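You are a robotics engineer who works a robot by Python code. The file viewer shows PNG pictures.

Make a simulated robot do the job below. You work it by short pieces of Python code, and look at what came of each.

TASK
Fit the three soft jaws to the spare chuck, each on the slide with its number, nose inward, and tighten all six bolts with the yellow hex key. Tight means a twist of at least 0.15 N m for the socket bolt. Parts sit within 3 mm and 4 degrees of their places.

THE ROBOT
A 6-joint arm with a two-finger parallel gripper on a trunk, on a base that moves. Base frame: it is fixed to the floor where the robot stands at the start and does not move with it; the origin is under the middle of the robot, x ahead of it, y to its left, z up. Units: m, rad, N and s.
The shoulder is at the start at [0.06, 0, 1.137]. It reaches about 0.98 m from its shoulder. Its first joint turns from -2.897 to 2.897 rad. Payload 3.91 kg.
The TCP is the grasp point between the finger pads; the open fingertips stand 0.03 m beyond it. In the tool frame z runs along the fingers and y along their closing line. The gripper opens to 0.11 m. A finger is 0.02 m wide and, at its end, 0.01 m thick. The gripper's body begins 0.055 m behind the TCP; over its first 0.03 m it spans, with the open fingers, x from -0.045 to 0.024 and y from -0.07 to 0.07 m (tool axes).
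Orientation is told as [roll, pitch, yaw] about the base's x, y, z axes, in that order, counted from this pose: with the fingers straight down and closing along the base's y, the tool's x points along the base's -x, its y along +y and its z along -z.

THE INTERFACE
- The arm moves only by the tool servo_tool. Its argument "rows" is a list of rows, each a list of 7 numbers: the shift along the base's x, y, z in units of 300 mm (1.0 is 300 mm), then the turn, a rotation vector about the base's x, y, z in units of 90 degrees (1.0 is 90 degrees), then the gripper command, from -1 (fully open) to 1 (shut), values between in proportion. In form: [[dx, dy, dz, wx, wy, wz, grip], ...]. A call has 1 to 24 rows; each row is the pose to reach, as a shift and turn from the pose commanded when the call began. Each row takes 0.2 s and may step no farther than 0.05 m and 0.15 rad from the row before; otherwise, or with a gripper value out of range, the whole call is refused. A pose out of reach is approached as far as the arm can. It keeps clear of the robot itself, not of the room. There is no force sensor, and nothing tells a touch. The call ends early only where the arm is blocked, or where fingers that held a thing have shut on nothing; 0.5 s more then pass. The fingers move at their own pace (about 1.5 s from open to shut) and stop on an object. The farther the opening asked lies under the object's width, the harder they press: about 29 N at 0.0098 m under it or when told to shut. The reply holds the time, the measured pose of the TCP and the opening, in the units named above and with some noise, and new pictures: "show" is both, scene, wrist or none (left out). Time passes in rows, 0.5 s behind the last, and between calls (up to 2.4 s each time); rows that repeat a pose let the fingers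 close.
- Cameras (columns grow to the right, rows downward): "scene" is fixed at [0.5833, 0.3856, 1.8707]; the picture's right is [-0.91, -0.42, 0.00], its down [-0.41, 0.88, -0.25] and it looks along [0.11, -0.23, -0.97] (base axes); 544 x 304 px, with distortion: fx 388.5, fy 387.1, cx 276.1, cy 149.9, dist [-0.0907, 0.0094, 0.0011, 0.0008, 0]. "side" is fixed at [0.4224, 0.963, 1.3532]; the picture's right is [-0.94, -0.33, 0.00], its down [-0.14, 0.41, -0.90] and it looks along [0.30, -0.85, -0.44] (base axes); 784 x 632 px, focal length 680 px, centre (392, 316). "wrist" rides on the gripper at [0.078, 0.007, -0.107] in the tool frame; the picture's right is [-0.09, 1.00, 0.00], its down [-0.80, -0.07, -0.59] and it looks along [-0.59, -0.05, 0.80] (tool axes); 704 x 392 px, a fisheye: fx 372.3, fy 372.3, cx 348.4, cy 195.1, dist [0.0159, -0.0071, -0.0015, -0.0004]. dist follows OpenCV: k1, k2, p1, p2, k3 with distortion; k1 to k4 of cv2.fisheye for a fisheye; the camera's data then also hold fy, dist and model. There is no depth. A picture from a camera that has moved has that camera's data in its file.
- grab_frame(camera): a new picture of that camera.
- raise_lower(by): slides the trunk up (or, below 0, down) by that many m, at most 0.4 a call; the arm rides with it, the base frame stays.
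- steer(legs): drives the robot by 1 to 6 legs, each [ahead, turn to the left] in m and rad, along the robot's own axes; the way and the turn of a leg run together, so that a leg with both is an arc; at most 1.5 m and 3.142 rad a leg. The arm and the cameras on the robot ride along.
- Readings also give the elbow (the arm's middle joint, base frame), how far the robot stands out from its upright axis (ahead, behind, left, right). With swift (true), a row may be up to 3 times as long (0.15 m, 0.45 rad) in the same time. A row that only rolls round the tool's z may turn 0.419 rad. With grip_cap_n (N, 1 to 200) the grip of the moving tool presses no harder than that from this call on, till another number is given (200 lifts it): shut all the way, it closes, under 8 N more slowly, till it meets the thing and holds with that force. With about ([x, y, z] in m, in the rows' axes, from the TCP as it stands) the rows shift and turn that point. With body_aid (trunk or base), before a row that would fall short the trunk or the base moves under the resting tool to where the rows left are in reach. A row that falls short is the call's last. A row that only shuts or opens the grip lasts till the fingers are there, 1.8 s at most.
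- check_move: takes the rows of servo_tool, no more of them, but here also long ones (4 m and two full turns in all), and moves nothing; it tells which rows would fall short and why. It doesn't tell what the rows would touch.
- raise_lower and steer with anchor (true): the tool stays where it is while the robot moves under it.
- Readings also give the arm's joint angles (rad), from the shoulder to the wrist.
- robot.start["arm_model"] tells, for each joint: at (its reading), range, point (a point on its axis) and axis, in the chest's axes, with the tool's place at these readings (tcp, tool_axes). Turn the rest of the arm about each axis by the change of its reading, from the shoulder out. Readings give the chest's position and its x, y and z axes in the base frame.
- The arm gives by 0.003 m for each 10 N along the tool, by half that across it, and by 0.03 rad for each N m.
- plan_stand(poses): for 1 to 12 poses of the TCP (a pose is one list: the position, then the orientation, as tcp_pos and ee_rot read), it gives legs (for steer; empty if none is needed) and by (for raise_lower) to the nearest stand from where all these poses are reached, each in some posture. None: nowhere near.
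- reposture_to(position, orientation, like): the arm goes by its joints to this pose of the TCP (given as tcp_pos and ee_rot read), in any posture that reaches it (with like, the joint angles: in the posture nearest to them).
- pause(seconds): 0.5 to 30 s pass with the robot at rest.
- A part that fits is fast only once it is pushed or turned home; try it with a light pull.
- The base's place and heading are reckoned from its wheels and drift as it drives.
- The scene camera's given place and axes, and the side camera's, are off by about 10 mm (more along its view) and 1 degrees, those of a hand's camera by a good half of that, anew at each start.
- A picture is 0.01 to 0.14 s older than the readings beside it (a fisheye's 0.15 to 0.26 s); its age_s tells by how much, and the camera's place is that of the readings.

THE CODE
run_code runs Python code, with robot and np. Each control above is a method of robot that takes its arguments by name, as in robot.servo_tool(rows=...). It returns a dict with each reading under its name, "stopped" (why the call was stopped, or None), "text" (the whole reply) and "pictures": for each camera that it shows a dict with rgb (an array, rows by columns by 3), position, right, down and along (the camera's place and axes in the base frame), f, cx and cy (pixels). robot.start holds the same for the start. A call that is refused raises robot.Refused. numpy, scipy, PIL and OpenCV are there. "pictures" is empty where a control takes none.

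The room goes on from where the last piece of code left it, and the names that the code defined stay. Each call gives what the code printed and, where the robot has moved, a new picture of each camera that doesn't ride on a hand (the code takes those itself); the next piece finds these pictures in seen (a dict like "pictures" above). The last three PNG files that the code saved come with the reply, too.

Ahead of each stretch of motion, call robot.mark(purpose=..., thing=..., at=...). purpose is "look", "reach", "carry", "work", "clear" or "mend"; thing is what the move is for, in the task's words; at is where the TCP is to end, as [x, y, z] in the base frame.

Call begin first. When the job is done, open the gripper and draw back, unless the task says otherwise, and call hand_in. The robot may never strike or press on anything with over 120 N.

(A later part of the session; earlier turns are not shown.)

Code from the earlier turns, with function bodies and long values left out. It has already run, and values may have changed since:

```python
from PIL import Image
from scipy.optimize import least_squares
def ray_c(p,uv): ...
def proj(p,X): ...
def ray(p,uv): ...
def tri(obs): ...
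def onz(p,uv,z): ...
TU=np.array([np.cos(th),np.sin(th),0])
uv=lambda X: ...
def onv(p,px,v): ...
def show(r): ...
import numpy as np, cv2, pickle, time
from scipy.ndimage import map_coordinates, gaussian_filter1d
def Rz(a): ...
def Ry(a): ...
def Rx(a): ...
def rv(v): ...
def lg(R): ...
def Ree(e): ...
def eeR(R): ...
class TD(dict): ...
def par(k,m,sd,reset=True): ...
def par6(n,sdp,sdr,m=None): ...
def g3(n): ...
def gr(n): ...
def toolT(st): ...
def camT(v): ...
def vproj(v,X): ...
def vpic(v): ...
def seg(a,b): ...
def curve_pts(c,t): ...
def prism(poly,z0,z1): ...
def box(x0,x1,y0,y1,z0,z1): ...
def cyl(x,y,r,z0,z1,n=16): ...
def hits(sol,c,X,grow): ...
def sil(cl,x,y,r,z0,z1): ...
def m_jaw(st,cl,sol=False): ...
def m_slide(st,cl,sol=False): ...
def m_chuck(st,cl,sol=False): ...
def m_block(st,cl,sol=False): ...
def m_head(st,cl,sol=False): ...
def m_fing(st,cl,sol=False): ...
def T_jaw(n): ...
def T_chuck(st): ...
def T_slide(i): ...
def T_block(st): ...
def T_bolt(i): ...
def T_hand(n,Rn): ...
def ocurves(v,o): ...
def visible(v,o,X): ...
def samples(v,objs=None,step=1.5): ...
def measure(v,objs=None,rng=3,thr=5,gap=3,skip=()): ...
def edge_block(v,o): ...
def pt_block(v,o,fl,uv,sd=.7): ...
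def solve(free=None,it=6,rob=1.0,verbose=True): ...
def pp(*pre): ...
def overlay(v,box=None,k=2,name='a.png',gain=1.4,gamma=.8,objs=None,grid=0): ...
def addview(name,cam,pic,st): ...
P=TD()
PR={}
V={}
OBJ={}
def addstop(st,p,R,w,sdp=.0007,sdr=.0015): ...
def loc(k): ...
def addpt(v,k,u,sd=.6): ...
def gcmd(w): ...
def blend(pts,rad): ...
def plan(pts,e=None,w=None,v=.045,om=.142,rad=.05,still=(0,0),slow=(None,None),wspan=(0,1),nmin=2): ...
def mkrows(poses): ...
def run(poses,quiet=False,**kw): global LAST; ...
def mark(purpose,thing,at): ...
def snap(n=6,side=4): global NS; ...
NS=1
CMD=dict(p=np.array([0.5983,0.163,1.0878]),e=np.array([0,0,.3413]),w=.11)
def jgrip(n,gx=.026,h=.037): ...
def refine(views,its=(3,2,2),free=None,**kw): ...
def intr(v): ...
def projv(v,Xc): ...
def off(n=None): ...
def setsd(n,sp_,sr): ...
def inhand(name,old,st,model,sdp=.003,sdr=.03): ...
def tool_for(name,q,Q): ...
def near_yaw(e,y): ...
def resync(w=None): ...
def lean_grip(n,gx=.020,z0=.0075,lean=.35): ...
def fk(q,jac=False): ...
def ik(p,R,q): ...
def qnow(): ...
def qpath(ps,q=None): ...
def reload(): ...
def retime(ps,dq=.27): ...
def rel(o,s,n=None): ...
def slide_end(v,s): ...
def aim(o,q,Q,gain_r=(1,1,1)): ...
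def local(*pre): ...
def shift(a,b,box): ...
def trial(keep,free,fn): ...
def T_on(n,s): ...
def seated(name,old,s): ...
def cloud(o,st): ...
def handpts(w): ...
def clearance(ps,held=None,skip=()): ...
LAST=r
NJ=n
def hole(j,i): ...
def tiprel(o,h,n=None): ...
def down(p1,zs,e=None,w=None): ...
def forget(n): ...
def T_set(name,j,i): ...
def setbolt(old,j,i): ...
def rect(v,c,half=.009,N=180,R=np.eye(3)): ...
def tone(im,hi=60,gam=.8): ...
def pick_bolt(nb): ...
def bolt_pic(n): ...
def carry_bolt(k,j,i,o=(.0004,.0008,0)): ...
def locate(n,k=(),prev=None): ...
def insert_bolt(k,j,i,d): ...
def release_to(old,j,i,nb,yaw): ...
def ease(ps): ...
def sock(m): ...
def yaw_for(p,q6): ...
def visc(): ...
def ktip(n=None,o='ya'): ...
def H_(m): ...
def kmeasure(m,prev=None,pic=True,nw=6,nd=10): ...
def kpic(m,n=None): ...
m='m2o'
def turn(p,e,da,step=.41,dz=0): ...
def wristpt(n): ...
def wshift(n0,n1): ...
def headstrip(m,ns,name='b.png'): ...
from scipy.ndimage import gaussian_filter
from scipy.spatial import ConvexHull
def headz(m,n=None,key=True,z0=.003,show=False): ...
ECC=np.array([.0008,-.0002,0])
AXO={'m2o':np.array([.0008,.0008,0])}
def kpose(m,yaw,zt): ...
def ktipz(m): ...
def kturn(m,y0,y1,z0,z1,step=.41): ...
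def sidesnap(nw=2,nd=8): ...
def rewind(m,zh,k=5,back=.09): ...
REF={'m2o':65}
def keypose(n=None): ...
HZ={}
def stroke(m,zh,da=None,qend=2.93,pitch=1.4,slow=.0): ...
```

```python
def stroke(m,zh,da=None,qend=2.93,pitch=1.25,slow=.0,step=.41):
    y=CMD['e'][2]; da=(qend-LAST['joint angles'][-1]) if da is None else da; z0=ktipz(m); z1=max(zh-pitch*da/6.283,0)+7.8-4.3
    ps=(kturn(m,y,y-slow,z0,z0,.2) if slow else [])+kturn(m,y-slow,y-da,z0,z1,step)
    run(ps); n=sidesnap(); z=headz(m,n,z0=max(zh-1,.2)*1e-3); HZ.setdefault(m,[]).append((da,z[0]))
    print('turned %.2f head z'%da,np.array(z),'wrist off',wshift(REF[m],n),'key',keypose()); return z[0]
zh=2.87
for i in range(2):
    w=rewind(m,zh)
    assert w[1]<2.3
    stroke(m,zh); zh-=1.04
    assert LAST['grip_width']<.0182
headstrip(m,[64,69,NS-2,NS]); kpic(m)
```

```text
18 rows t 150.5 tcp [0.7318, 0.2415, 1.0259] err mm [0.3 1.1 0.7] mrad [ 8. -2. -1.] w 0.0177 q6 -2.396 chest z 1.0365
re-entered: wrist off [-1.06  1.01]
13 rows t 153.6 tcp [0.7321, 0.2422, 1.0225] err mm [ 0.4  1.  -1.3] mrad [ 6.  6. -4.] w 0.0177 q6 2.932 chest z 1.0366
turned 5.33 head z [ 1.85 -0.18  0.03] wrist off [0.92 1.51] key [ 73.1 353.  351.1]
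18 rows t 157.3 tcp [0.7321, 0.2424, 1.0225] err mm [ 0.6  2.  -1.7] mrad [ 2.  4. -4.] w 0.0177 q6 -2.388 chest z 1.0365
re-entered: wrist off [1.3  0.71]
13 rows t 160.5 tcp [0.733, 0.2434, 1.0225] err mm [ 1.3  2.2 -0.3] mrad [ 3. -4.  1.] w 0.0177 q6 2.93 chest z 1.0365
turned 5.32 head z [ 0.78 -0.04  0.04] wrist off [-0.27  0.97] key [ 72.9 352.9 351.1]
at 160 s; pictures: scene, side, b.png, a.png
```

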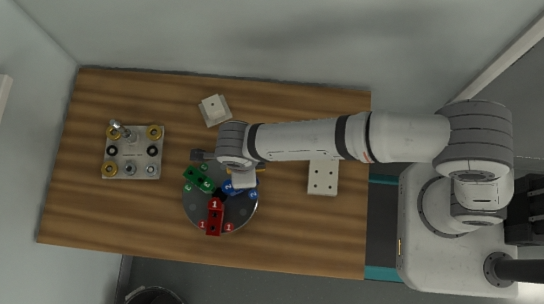

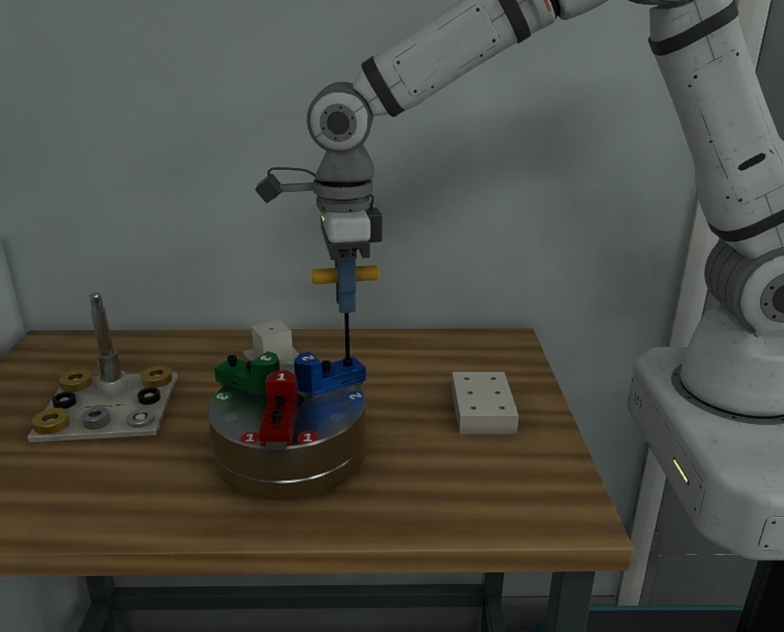

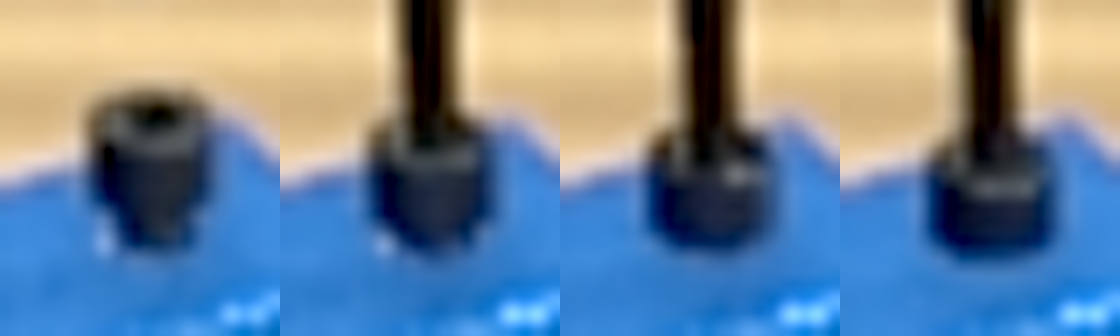

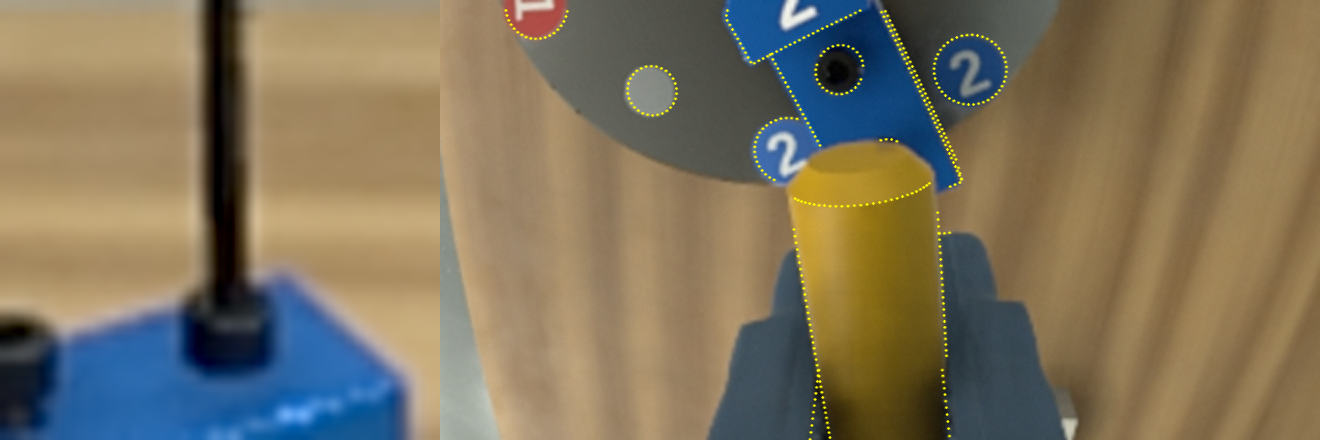

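```python
def lagyaw(): return lg(Ree(LAST['ee_rot'])@Ree(CMD['e']).T)[2]
def nudge(m,da,zt=3.4):
    y=CMD['e'][2]; run(kturn(m,y,y-da,ktipz(m),zt,.15),quiet=True)
    print('yaw %.2f'%CMD['e'][2],'w',LAST['grip_width'],'lag %.0f'%(lagyaw()*1e3),'err',((np.array(LAST['tcp_pos'])-CMD['p'])*1e3).round(1),'t',LAST['t'])
    return LAST['grip_width']>.0180 or lagyaw()>.014
w=rewind(m,.8); assert w[1]<2.3
stroke(m,.8,da=2.5)
if LAST['grip_width']<=.018:
    for i in range(10):
        if nudge(m,.25): break
n=snap(6,8); print(headz(m,n,z0=.0003)); kpic(m); headstrip(m,[73,NS-1,NS])
```

```text
18 rows t 164.5 tcp [0.7309, 0.2412, 1.0225] err mm [-0.6  0.8 -0.6] mrad [ 8. -7. -0.] w 0.0177 q6 -2.403 chest z 1.0366
re-entered: wrist off [-1.69  0.84]
7 rows t 166.3 tcp [0.7321, 0.2418, 1.0214] err mm [ 2.   0.8 -0.9] mrad [-2.  2.  2.] w 0.0177 q6 0.103 chest z 1.0365
turned 2.50 head z [ 0.25 -0.1  -0.12] wrist off [0.86 0.8 ] key [ 71.8 347.3 353.7]
yaw -0.04 w 0.0177 lag -2 err [ 0.9  0.2 -0. ] t 167.2
yaw -0.29 w 0.0177 lag -3 err [ 1.   0.2 -0.1] t 168.2
yaw -0.54 w 0.0177 lag -0 err [ 0.8  0.1 -0.1] t 168.9
yaw -0.79 w 0.0177 lag -4 err [-0.6  0.6  0.6] t 169.9
yaw -1.04 w 0.0177 lag -0 err [-0.6  0.8  0.6] t 170.6
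yaw -1.29 w 0.0177 lag 5 err [-0.7  1.   0.5] t 171.4
yaw -1.54 w 0.0177 lag 8 err [1.6 1.7 0.5] t 172.2
yaw -1.79 w 0.018 lag 14 err [1.8 1.3 0.5] t 172.9
yaw -2.04 w 0.0187 lag 23 err [1.3 1.3 0.9] t 173.6
(np.float64(0.13), np.float64(-0.0), np.float64(-0.16))
at 174 s; pictures: scene, side, a.png, b.png
```

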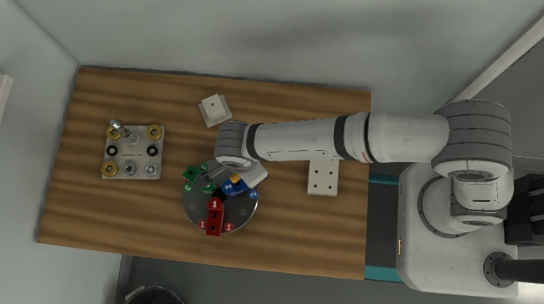

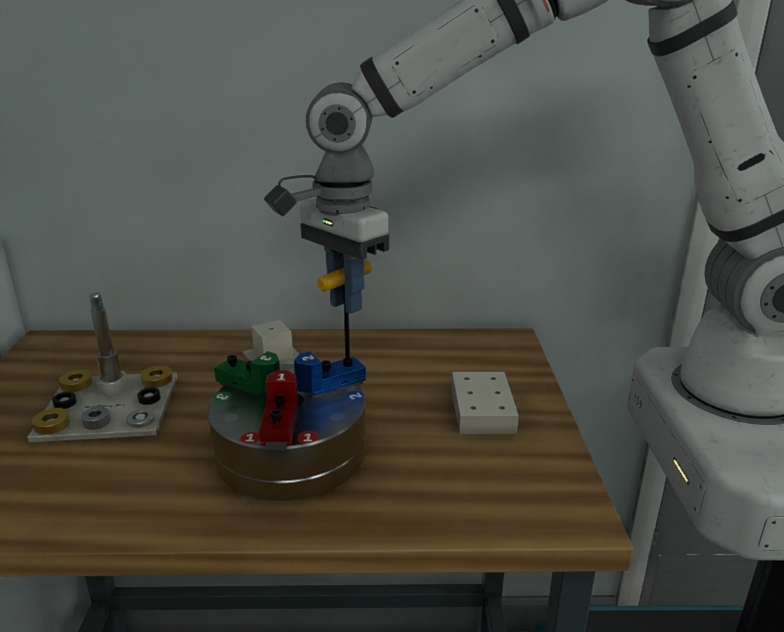

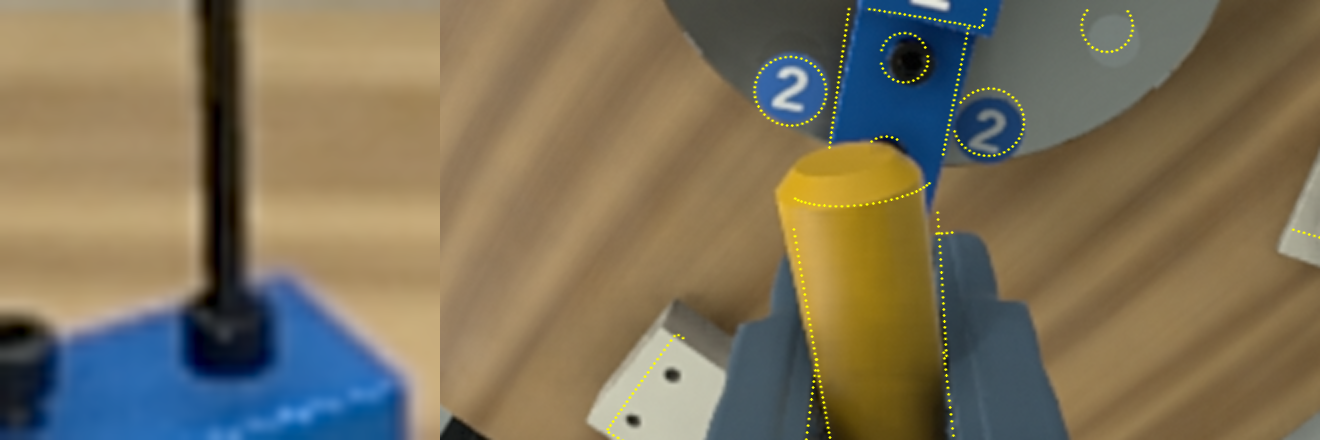

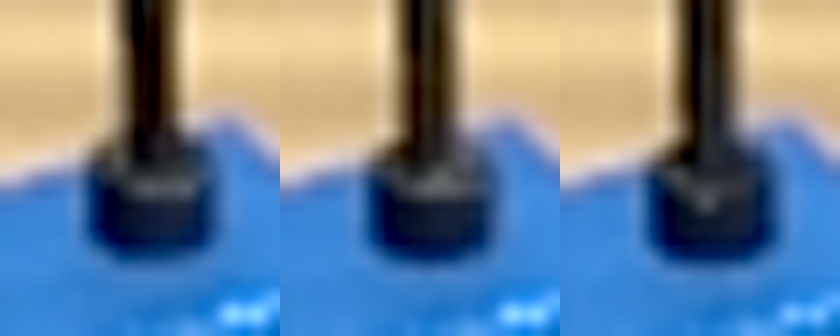

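```python
def goto_bolt(m0,m1,zt=20):
    AXO.setdefault(m1,AXO[m0].copy()); y=CMD['e'][2]; yb=y+.15; y1=yaw_for(H_(m1)+[0,0,.125],-2.93)
    ps=[kpose(m0,yb,ktipz(m0)+.5),kpose(m0,yb,12)]
    n=int(np.ceil((y1-yb)/.41)); a=kpose(m0,yb,12)[0]; b=kpose(m1,y1,18.5)[0]
    X,L=blend([a,kpose(m0,yb,zt+3)[0],kpose(m1,y1,zt+3)[0],b],.012)
    for i in range(1,n+1):
        f=i/n; s=.5*f+.5*f*f*(3-2*f); ps.append((X[int(round(s*399))],np.array([0,0,yb+(y1-yb)*f]),0.))
    ps+=[kpose(m1,y1,z) for z in(16,15.1,15)]
    sv=P[m0+'.z']=0.; PR[m0+'.z']=(0,.0003); cl=clearance(ps[2:-3],'ya'); print(cl)
    mark('carry','yellow hex key',ps[-1][0]); run(ps); t=kmeasure(m1,65); REF[m1]=NS; print('side: head/key px',np.array(headz(m1,NS,True,.005)),'key',keypose()); return t
t=goto_bolt('m2o','m2i'); m='m2i'
```

```text
['8m2o', '11m2o', '14m2o', '16m2o', '14m2i', '12m2i', '12m2i', '12m2i', '12m2i', '12m2i', '11m2i', '10m2i', '8m2i']
Traceback (most recent call last):
  File "code72", line 12, in <module>
    t=goto_bolt('m2o','m2i'); m='m2i'
  File "code72", line 11, in goto_bolt
    mark('carry','yellow hex key',ps[-1][0]); run(ps); t=kmeasure(m1,65); REF[m1]=NS; print('side: head/key px',np.array(headz(m1,NS,True,.005)),'key',keypose()); return t
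                                              ~~~^^^^
Refused: row 3 steps farther than a row can; nothing moved
at 174 s; pictures: scene, side
```

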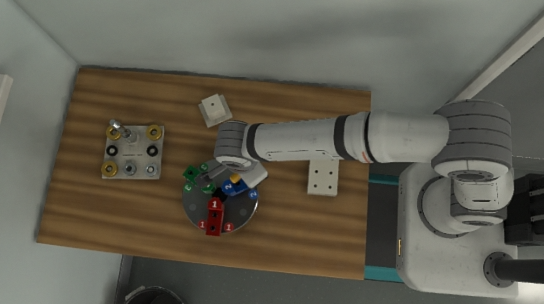

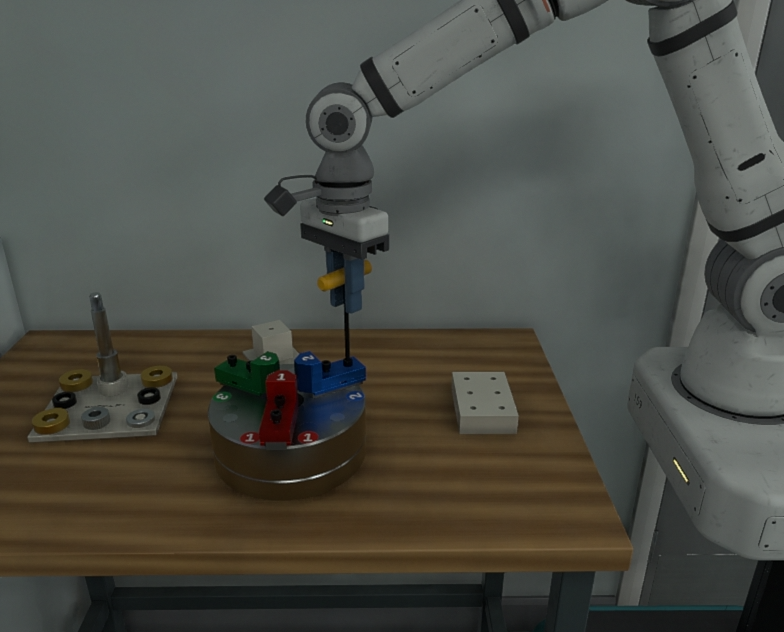

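```python
def goto_bolt(m0,m1,zt=21):
    AXO.setdefault(m1,AXO[m0].copy()); y=CMD['e'][2]; yb=y+.14; y1=yaw_for(H_(m1)+[0,0,.125],-2.93)
    ps=[kpose(m0,yb,ktipz(m0)+.5),kpose(m0,yb,12)]
    X,L=blend([ps[-1][0],kpose(m0,yb,zt+2)[0],kpose(m1,yb,zt+2)[0],kpose(m1,yb,19)[0]],.012); n=int(np.ceil(L/.014)); ym=yb+.145*n
    for i in range(1,n): ps.append((X[int(round(i/n*399))],np.array([0,0,yb+.145*i]),0.))
    cl=ps[2:]; ps+=[kpose(m1,ym,19)]+kturn(m1,ym,y1,19,17.5)+[kpose(m1,y1,z) for z in(15.5,15.05,15)]
    P[m0+'.z']=0.; PR[m0+'.z']=(0,.0003); print(clearance(cl,'ya'))
    mark('carry','yellow hex key',ps[-1][0]); run(ps); t=kmeasure(m1,65); REF[m1]=NS; print('side: head/key px',np.array(headz(m1,NS,True,.005)),'key',keypose()); return t
t=goto_bolt('m2o','m2i'); m='m2i'
```

```text
['15m2o', '14m2i', '12m2i']
21 rows t 178.0 tcp [0.7509, 0.2644, 1.0325] err mm [-1.  -0.7 -1.1] mrad [ 3. -2. -1.] w 0.0176 q6 -2.932 chest z 1.0365
n 77 yaw 3.28 tip-hole: wrist [-0.18 -1.   14.45] both [-0.2  -1.07 14.65] side u -0.94 z 15.53 (wrist u -0.50) cmd-hole [  0.02  -0.89 127.4 ]
side: head/key px [5.26 0.   0.64] key [ 71.5 345.4 347.5]
at 178 s; pictures: scene, side, a.png
```

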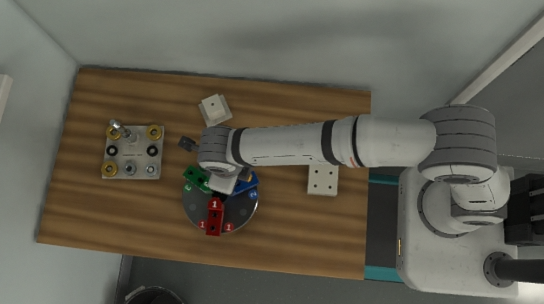

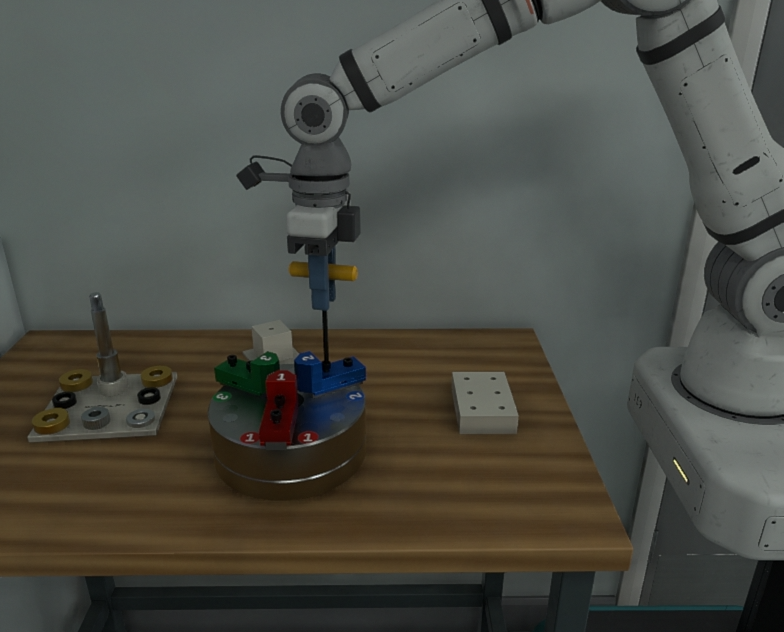

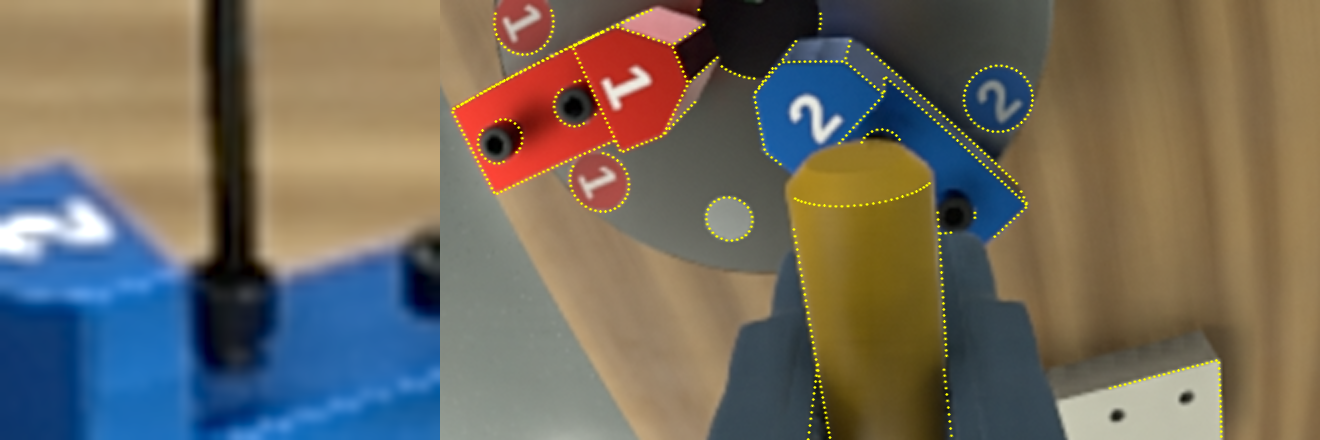

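```python
TOT={}
def enter(m,d):
    AXO[m]=AXO[m]-np.r_[d,0]*1e-3; y=CMD['e'][2]; TOT[m]=y
    mark('work','bolt',kpose(m,y,3.5)[0])
    run([kpose(m,y,13.8),kpose(m,y,11.5),kpose(m,y,9.6)]+kturn(m,y,y-1.2,9.6,9.0,.2)); n=sidesnap(); w=wshift(REF[m],n); print('entered: wrist off',w,np.array(headz(m,n,z0=.005)))
    return w[1]<2.0
assert enter(m,(.3,1.0))
zh=stroke(m,4.85); kpic(m)
```

```text
9 rows t 180.3 tcp [0.752, 0.2661, 1.0303] err mm [0.4 0.7 2.7] mrad [ 6. -8.  6.] w 0.0176 q6 -1.74 chest z 1.0366
entered: wrist off [-1.16  3.16] [ 5.11  0.   -0.22]
Traceback (most recent call last):
  File "code74", line 8, in <module>
    assert enter(m,(.3,1.0))
           ~~~~~^^^^^^^^^^^^
AssertionError
at 180 s; pictures: scene, side
```

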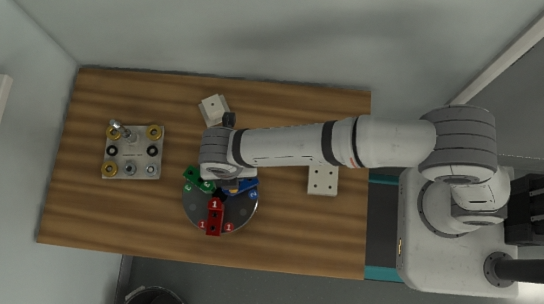

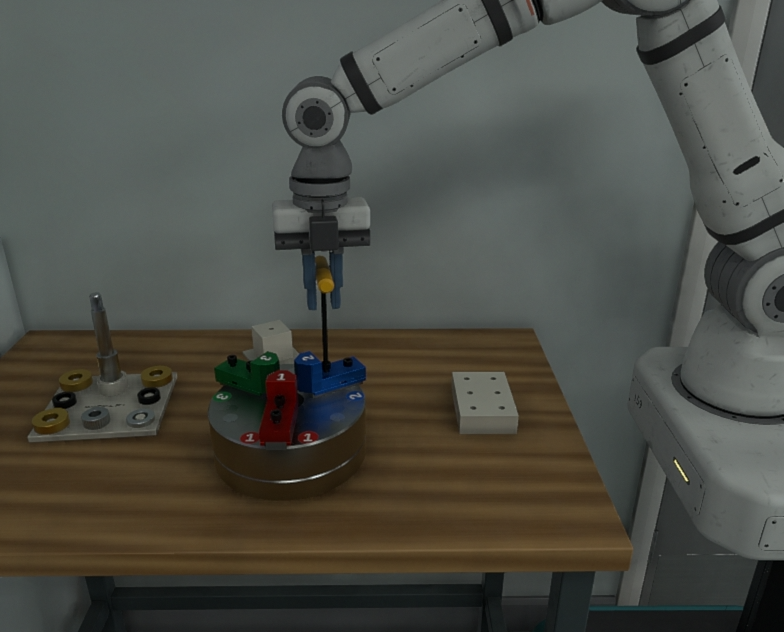

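```python
t=kmeasure(m,REF[m],nw=8,nd=16); print(np.array(headz(m,NS,z0=.005)),keypose()); headstrip(m,[61,REF[m],NS])
```

```text
n 79 yaw 2.08 tip-hole: wrist [ 0.18  0.62 12.14] both [ 0.22  0.67 12.09] side u 0.22 z 12.57 (wrist u 0.38) cmd-hole [ -0.29  -0.6  121.4 ]
[ 5.12  0.01 -0.22] [ 71.7 346.1 352.3]
at 180 s; pictures: a.png, b.png
```

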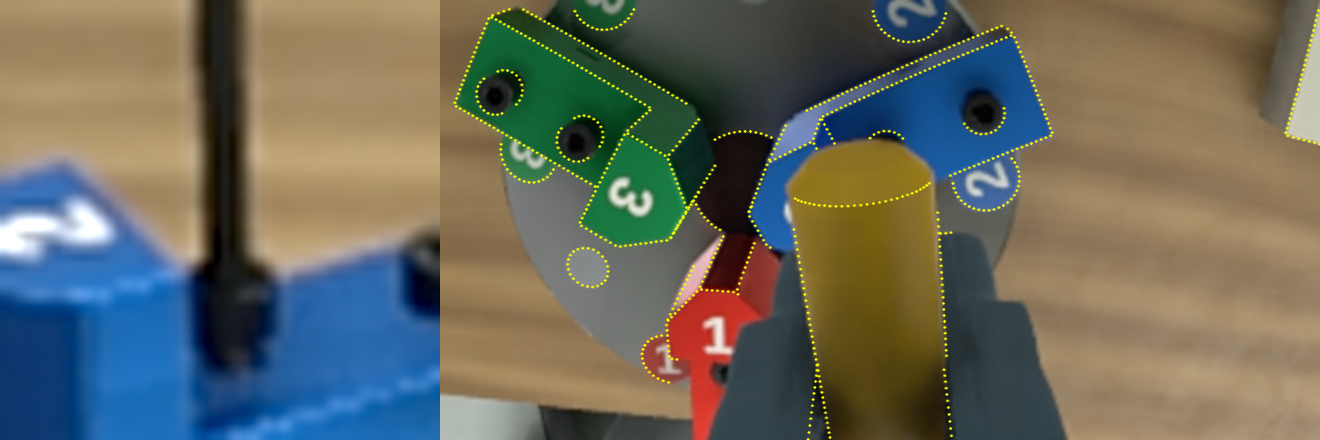

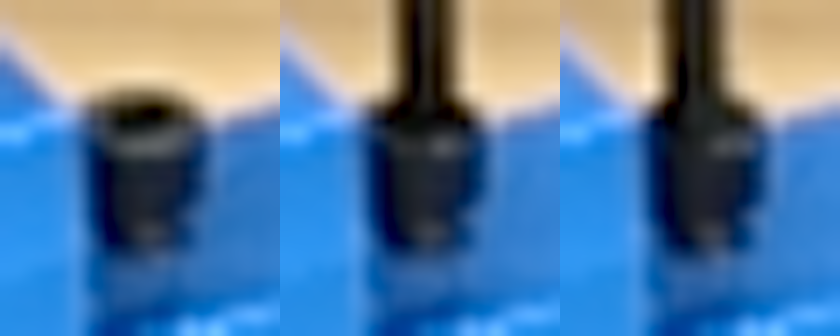

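```python
def retry(m,d,da=1.2):
    AXO[m]=AXO[m]-np.r_[d,0]*1e-3; y=CMD['e'][2]; z=ktipz(m)
    run([kpose(m,y-.1,z+3)]+kturn(m,y-.1,y-da,z+2.3,z,.2)); n=sidesnap(); w=wshift(REF[m],n); print('retry: wrist off',w,np.array(headz(m,n,z0=.005)))
    return w[1]<2.0
assert retry(m,(-.35,-.6))
zh=stroke(m,4.7); kpic(m)
```

```text
7 rows t 182.2 tcp [0.7499, 0.2654, 1.0275] err mm [-0.5  0.3 -0.1] mrad [ 1. -3.  5.] w 0.0176 q6 -0.536 chest z 1.0365
retry: wrist off [0.58 0.27] [ 4.87 -0.03 -0.1 ]
9 rows t 184.5 tcp [0.753, 0.2661, 1.0261] err mm [1.2 0.2 0. ] mrad [11. -3.  0.] w 0.0176 q6 2.925 chest z 1.0365
turned 3.47 head z [ 4.12  0.06 -0.14] wrist off [0.75 0.85] key [ 71.7 353.1 350.9]
at 184 s; pictures: scene, side, a.png
```

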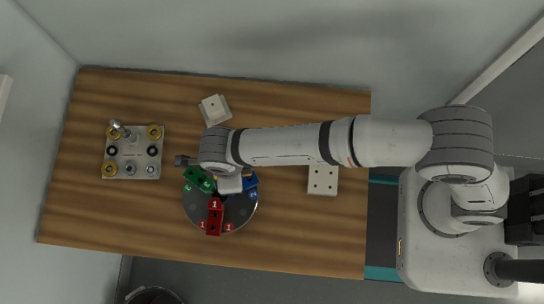

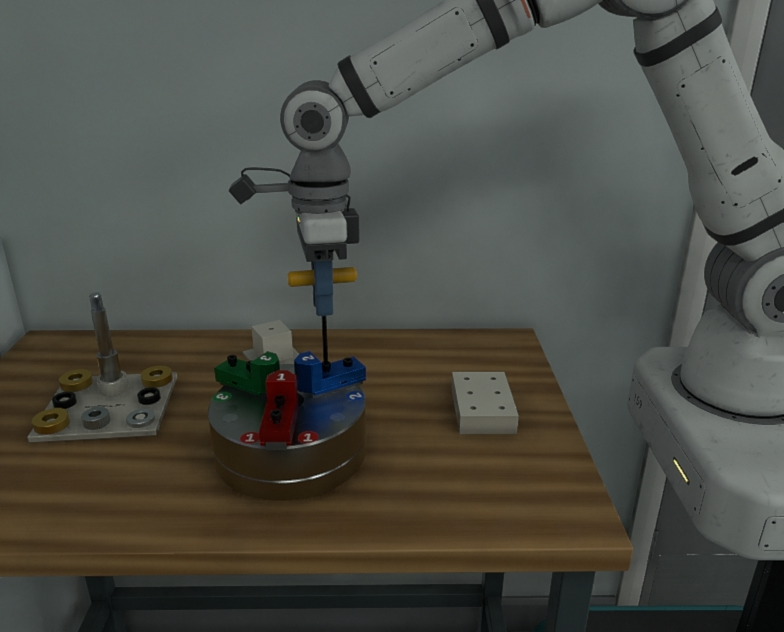

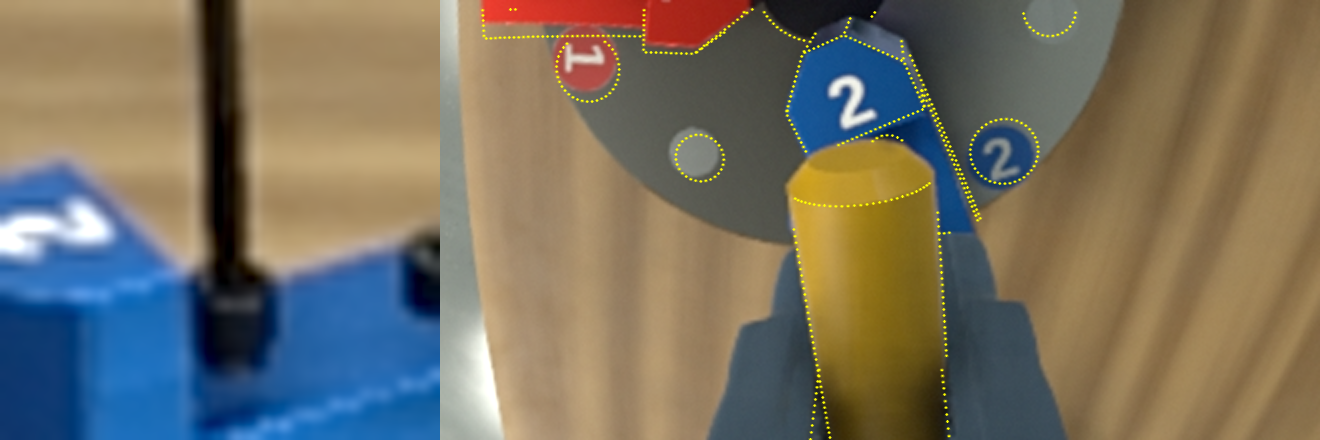

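```python
NRW={}
def turned(m): return TOT[m]-CMD['e'][2]+NRW.get(m,0)*5*np.pi/3
def zexp(m): return max(5.05-turned(m)*1.25/6.283,0)
def nudge(m,da,zt=3.4):
    y=CMD['e'][2]; run(kturn(m,y,y-da,ktipz(m),zt,.15),quiet=True)
    print('turned %.2f'%turned(m),'w',LAST['grip_width'],'lag %.0f'%(lagyaw()*1e3),'err',((np.array(LAST['tcp_pos'])-CMD['p'])*1e3).round(1),'q6',LAST['joint angles'][-1])
    return tight()
def tight(): return (LAST['grip_width']>=.0179 and lagyaw()>.009) or LAST['grip_width']>=.0183 or lagyaw()>.02
def reenter(m):
    w=rewind(m,zexp(m)); NRW[m]=NRW.get(m,0)+1
    if w[1]>2.3: assert retry(m,(0,0)),'not in'
def rundown(m):
    while turned(m)<19.5:
        reenter(m); stroke(m,zexp(m)); print('   expected z %.2f'%zexp(m)); assert LAST['grip_width']<.018
def finish(m,upto=25.7):
    reenter(m); stroke(m,zexp(m),da=min(upto-turned(m),2.96-LAST['joint angles'][-1]),step=.36)
    while not tight():
        room=2.975-LAST['joint angles'][-1]; assert room>.08,'no room'
        nudge(m,min(.28,room))
    n=snap(6,8); print('TIGHT',m,'turned %.2f'%turned(m),np.array(headz(m,n,z0=.0003)),wshift(REF[m],n)); kpic(m); DONE[m]=(turned(m),LAST['grip_width'],lagyaw())
DONE={'m2o':(26.2,.0187,.023)}
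rundown(m); finish(m)
```

```text
18 rows t 188.4 tcp [0.7531, 0.2657, 1.0264] err mm [1.4 0.6 0.1] mrad [ 7. -1. -1.] w 0.0176 q6 -2.398 chest z 1.0365
re-entered: wrist off [1.21 0.7 ]
13 rows t 191.7 tcp [0.7517, 0.2657, 1.0248] err mm [-0.1 -0.2 -0.1] mrad [ 5. -2. -4.] w 0.0176 q6 2.936 chest z 1.0366
turned 5.33 head z [ 3.02  0.19 -0.15] wrist off [1.26 0.38] key [ 71.5 352.5 351.2]
   expected z 2.84
18 rows t 195.4 tcp [0.7515, 0.2654, 1.0249] err mm [-0.2  0.3 -0.3] mrad [ 6. -1. -2.] w 0.0176 q6 -2.391 chest z 1.0365
re-entered: wrist off [0.89 0.19]
13 rows t 198.5 tcp [0.7533, 0.2668, 1.0238] err mm [ 1.5  0.9 -0.1] mrad [ 9.  3. -4.] w 0.0176 q6 2.923 chest z 1.0365
turned 5.32 head z [ 1.76  0.24 -0.19] wrist off [2.17 1.01] key [ 71.6 353.6 351. ]
   expected z 1.80
18 rows t 202.3 tcp [0.7534, 0.2668, 1.0238] err mm [ 1.7  1.7 -0.4] mrad [ 5.  6. -2.] w 0.0176 q6 -2.398 chest z 1.0365
re-entered: wrist off [3.01 0.19]
13 rows t 205.3 tcp [0.7525, 0.2668, 1.0222] err mm [ 0.7  0.9 -0.6] mrad [ 9. -6.  2.] w 0.0176 q6 2.925 chest z 1.0366
turned 5.33 head z [ 0.6   0.29 -0.12] wrist off [-0.24  0.76] key [ 71.8 354.3 351.2]
   expected z 0.76
18 rows t 209.1 tcp [0.752, 0.2653, 1.0221] err mm [ 0.3  0.2 -1. ] mrad [ 6. -3. -2.] w 0.0176 q6 -2.396 chest z 1.0365
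re-entered: wrist off [0.75 0.2 ]
12 rows t 211.9 tcp [0.7527, 0.2675, 1.0217] err mm [ 1.5  1.1 -0.4] mrad [4. 5. 6.] w 0.0176 q6 1.815 chest z 1.0365
turned 4.22 head z [ 0.04  0.26 -0.17] wrist off [2.95 0.6 ] key [ 71.2 337.1 351.5]
turned 25.98 w 0.0178 lag 13 err [ 1.4  0.9 -0.3] q6 2.087
turned 26.26 w 0.0183 lag 25 err [ 1.3  1.  -0.3] q6 2.354
TIGHT m2i turned 26.26 [-0.04  0.27 -0.35] [2.39 0.66]
at 213 s; pictures: scene, side, a.png
```

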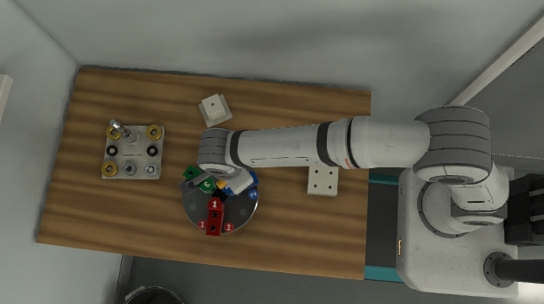

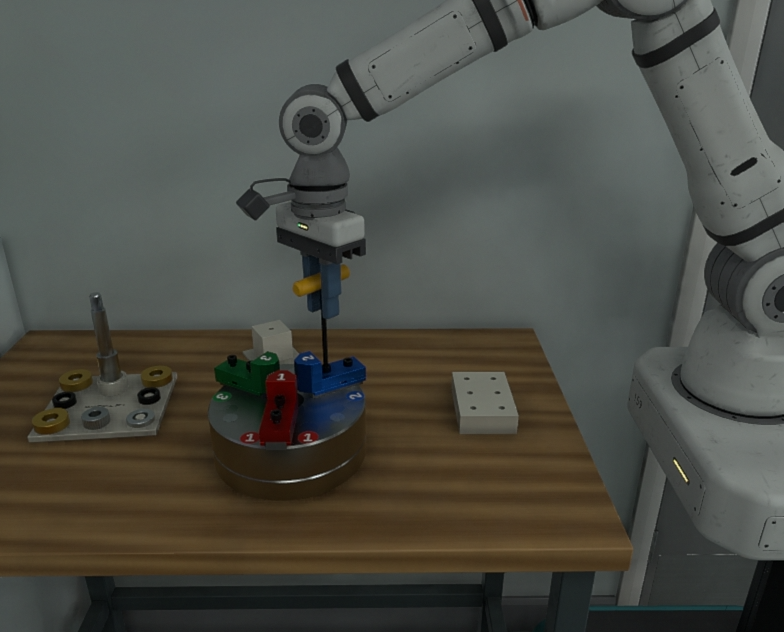

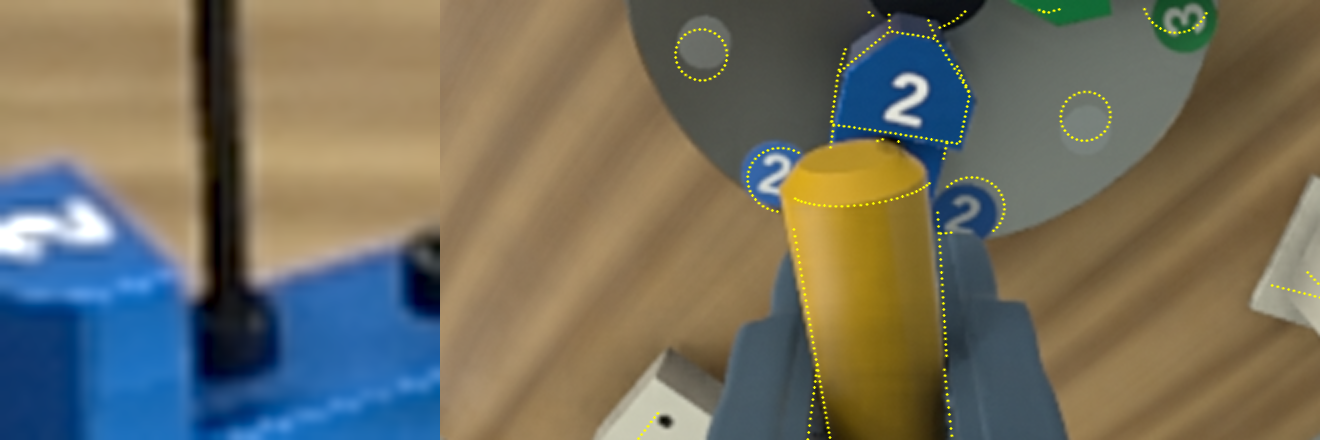

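```python
def tight(): return (LAST['grip_width']>=.0178 and lagyaw()>.012) or LAST['grip_width']>=.0181 or lagyaw()>.02
AXO['m1i']=np.array([.0008,.0004,0])
t=goto_bolt('m2i','m1i',38); m='m1i'
```

```text
['13J2', '14J2', '16J2', '16J2', '16J2', '16J1', '16J1', '16J1', '10J1']
13 rows t 216.4 tcp [0.7678, 0.3614, 1.0364] err mm [ 0.2  0.8 -1.3] mrad [ 1. -0.  4.] w 0.0177 q6 0.546 chest z 1.0365
12 rows t 219.1 tcp [0.7703, 0.3597, 1.0325] err mm [ 1.1 -0.7 -1.4] mrad [ 2. -0. -2.] w 0.0177 q6 -2.934 chest z 1.0365
n 91 yaw 3.42 tip-hole: wrist [ 0.04 -2.32 14.14] both [ 0.12 -2.27 14.25] side u -0.26 z 15.71 (wrist u -0.73) cmd-hole [  0.02  -0.38 127.4 ]
side: head/key px [ 5.4   0.14 -0.06] key [ 98.1 345.1 347.5]
at 219 s; pictures: scene, side, a.png
```

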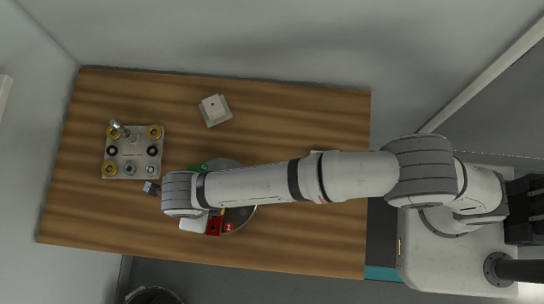

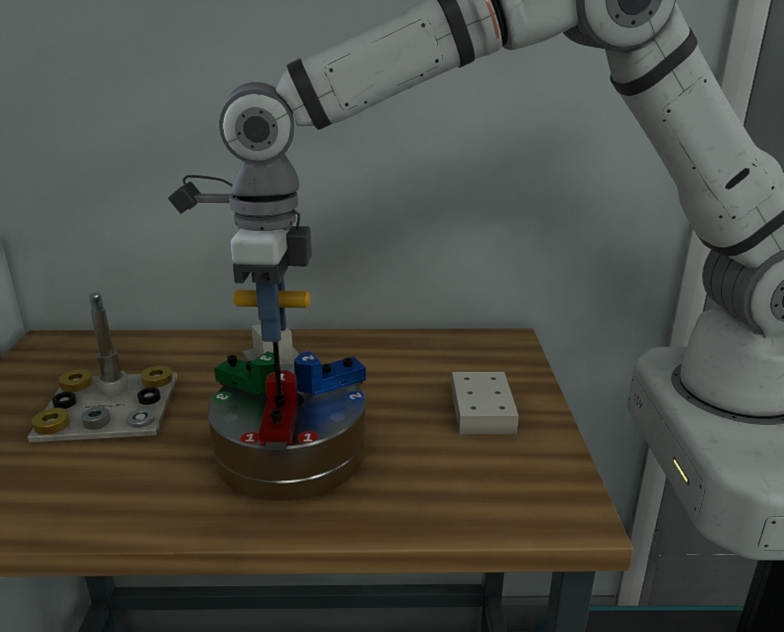

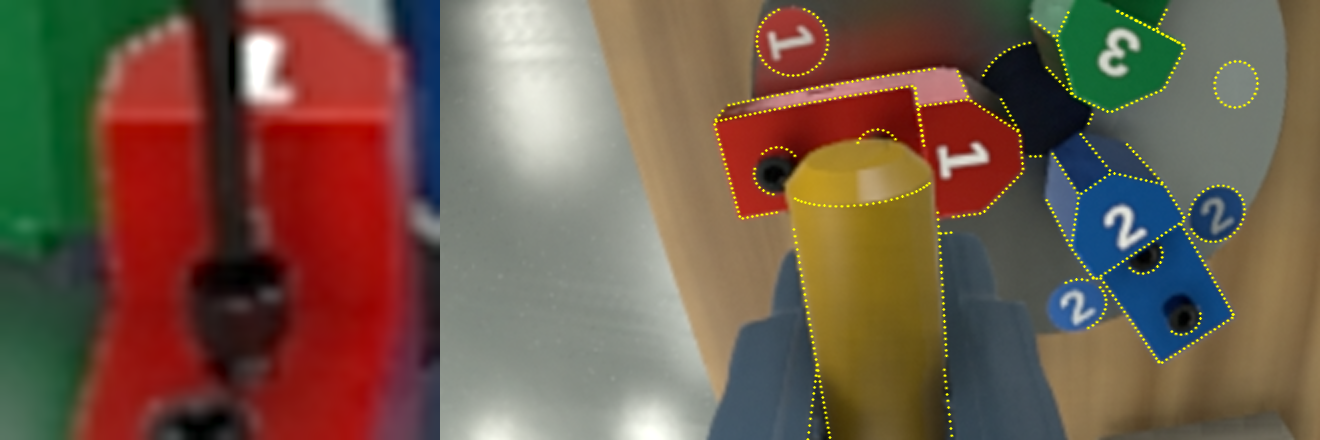

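```python
def do_bolt(m,d):
    ok=enter(m,d)
    for i in range(2):
        if ok: break
        t=kmeasure(m,REF[m],nw=8,nd=12); ok=retry(m,np.clip(-(t[:2]-[-.1,.1]),-1.5,1.5))
    assert ok
    stroke(m,zexp(m)); print('   expected z %.2f'%zexp(m)); rundown(m); finish(m)
do_bolt(m,(-.45,1.9))
```

```text
9 rows t 221.3 tcp [0.7687, 0.3627, 1.0304] err mm [0.5 1.2 2.5] mrad [ 2. -6.  0.] w 0.0177 q6 -1.731 chest z 1.0366
entered: wrist off [-1.53  2.92] [ 5.19  0.1  -0.33]
n 93 yaw 2.22 tip-hole: wrist [ 2.27  0.71 12.9 ] both [ 1.36  0.36 12.15] side u -0.25 z 13.18 (wrist u 2.38) cmd-hole [ -0.93   0.74 121.4 ]
7 rows t 223.1 tcp [0.7668, 0.3632, 1.0288] err mm [1.  1.8 0.9] mrad [-1. -2.  3.] w 0.0177 q6 -0.529 chest z 1.0365
retry: wrist off [0.43 0.53] [4.96 0.12 0.18]
9 rows t 225.3 tcp [0.7678, 0.3628, 1.0261] err mm [ 0.6  0.4 -0.2] mrad [ 5. -3.  2.] w 0.0177 q6 2.927 chest z 1.0365
turned 3.46 head z [4.15 0.1  0.48] wrist off [-1.32  1.01] key [ 42.4 353.2 346.8]
   expected z 3.88
18 rows t 229.1 tcp [0.7667, 0.3622, 1.0301] err mm [-0.5  0.6  3.5] mrad [ 4. -1. -1.] w 0.0177 q6 -2.4 chest z 1.0367
re-entered: wrist off [-0.72  4.6 ]
7 rows t 230.9 tcp [0.7663, 0.3624, 1.0299] err mm [-0.   1.2  3.3] mrad [ 4. -4.  6.] w 0.0177 q6 -1.203 chest z 1.0366
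retry: wrist off [-0.99  4.2 ] [3.69 0.09 2.17]
Traceback (most recent call last):
  File "code79", line 9, in <module>
    do_bolt(m,(-.45,1.9))
    ~~~~~~~^^^^^^^^^^^^^^
  File "code79", line 8, in do_bolt
    stroke(m,zexp(m)); print('   expected z %.2f'%zexp(m)); rundown(m); finish(m)
                                                            ~~~~~~~^^^
  File "code77", line 15, in rundown
    reenter(m); stroke(m,zexp(m)); print('   expected z %.2f'%zexp(m)); assert LAST['grip_width']<.018
    ~~~~~~~^^^
  File "code77", line 12, in reenter
    if w[1]>2.3: assert retry(m,(0,0)),'not in'
                        ~~~~~^^^^^^^^^
AssertionError: not in
at 231 s; pictures: scene, side, a.png
```

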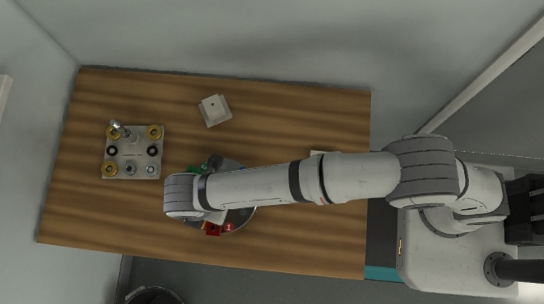

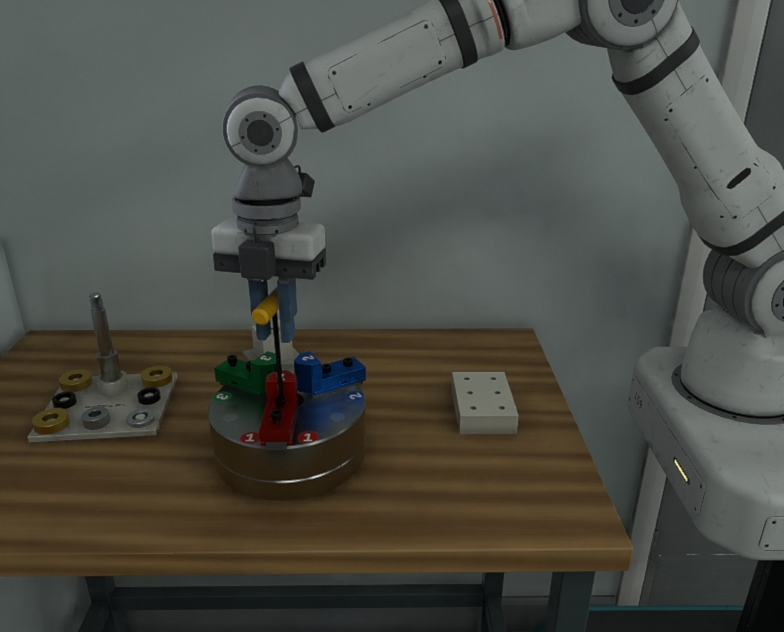

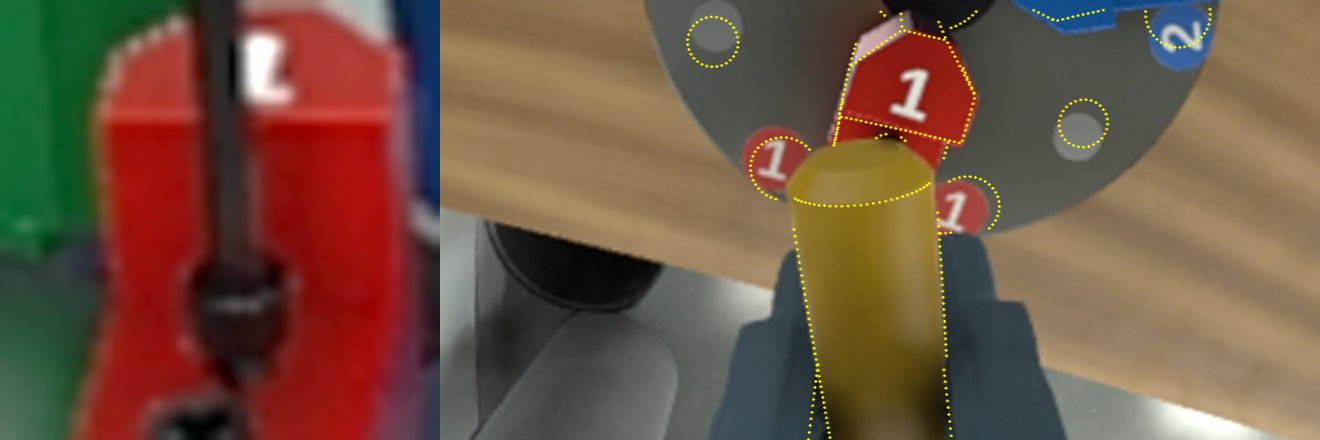

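```python
def yawsearch(n,skip=()):
    st='t%d'%n; v='w%d'%n; g=gaussian_filter(V[v]['pic']['rgbf'],(1.6,1.6,0)); gy,gx=np.gradient(g,axis=(0,1)); Sm=[s for s in samples(v) if s['o'] not in skip]; X=[];Nn=[]
    for s in Sm:
        C,p,R,c,Rc=ocurves(v,s['o']); X.append(curve_pts(C[s['k']],s['t'])@R.T+p); Nn.append(s['n'])
    X=np.vstack(X);Nn=np.vstack(Nn); best=[]
    for rz in np.arange(-.25,.25,.005):
        P[st+'.rz']=rz; u=vproj(v,X); f=lambda a:np.stack([map_coordinates(a[...,k],[u[:,1],u[:,0]],order=1) for k in range(3)],1)
        best.append((np.minimum(np.linalg.norm(f(gx)*Nn[:,:1]+f(gy)*Nn[:,1:],axis=1),15).mean(),rz))
    rz=max(best)[1]; par(st+'.rz',rz,.03); return rz
def kmeasure(m,prev=None,pic=True,nw=6,nd=10):
    n=snap(nw,nd); st='t%d'%n; P[st+'.z']=-.0015
    setsd(st,.0015,.004); rz=yawsearch(n,['ya','f',m])
    import io,contextlib
    with contextlib.redirect_stdout(io.StringIO()):
        refine(['w%d'%n],(5,3,2,2),free=local(st),gap=2.5,skip=['ya','f',m]); tw=(ktip()[0]-H_(m))*1e3
    hz=headz(m,n,True,.004); px=np.linalg.norm(vproj('d%d'%n,H_(m)+TU*.001)[0]-vproj('d%d'%n,H_(m))[0]); us=-(hz[2]-.05)/px
    t=tw+TU*.5*(us-tw@TU)
    print('n',n,'yaw %.2f lag %.3f'%(CMD['e'][2],P[st+'.rz']),'tip-hole: wrist',tw.round(2),'(u %.2f) side u %.2f'%(tw@TU,us),'->',t.round(2),'head',np.array(hz),'cmd-hole',((CMD['p']-H_(m))*1e3).round(2))
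    forget(n)
    if pic: kpic(m,n)
    return t
t=kmeasure(m,nw=8,nd=12); print({k:(v*1e3).round(2) for k,v in AXO.items()},keypose())
```

```text
n 98 yaw 1.68 lag 0.087 tip-hole: wrist [-1.05  0.33 12.06] (u -0.88) side u -2.50 -> [-1.81  0.06 12.06] head [3.74 0.12 2.16] cmd-hole [ -2.82   0.43 120.08]
{'m2o': array([0.8, 0.8, 0. ]), 'm2i': array([0.85, 0.4 , 0.  ]), 'm1i': array([ 2.71, -1.24,  0.  ])} [ 57.9 338.3 336.8]
at 231 s; pictures: a.png
```

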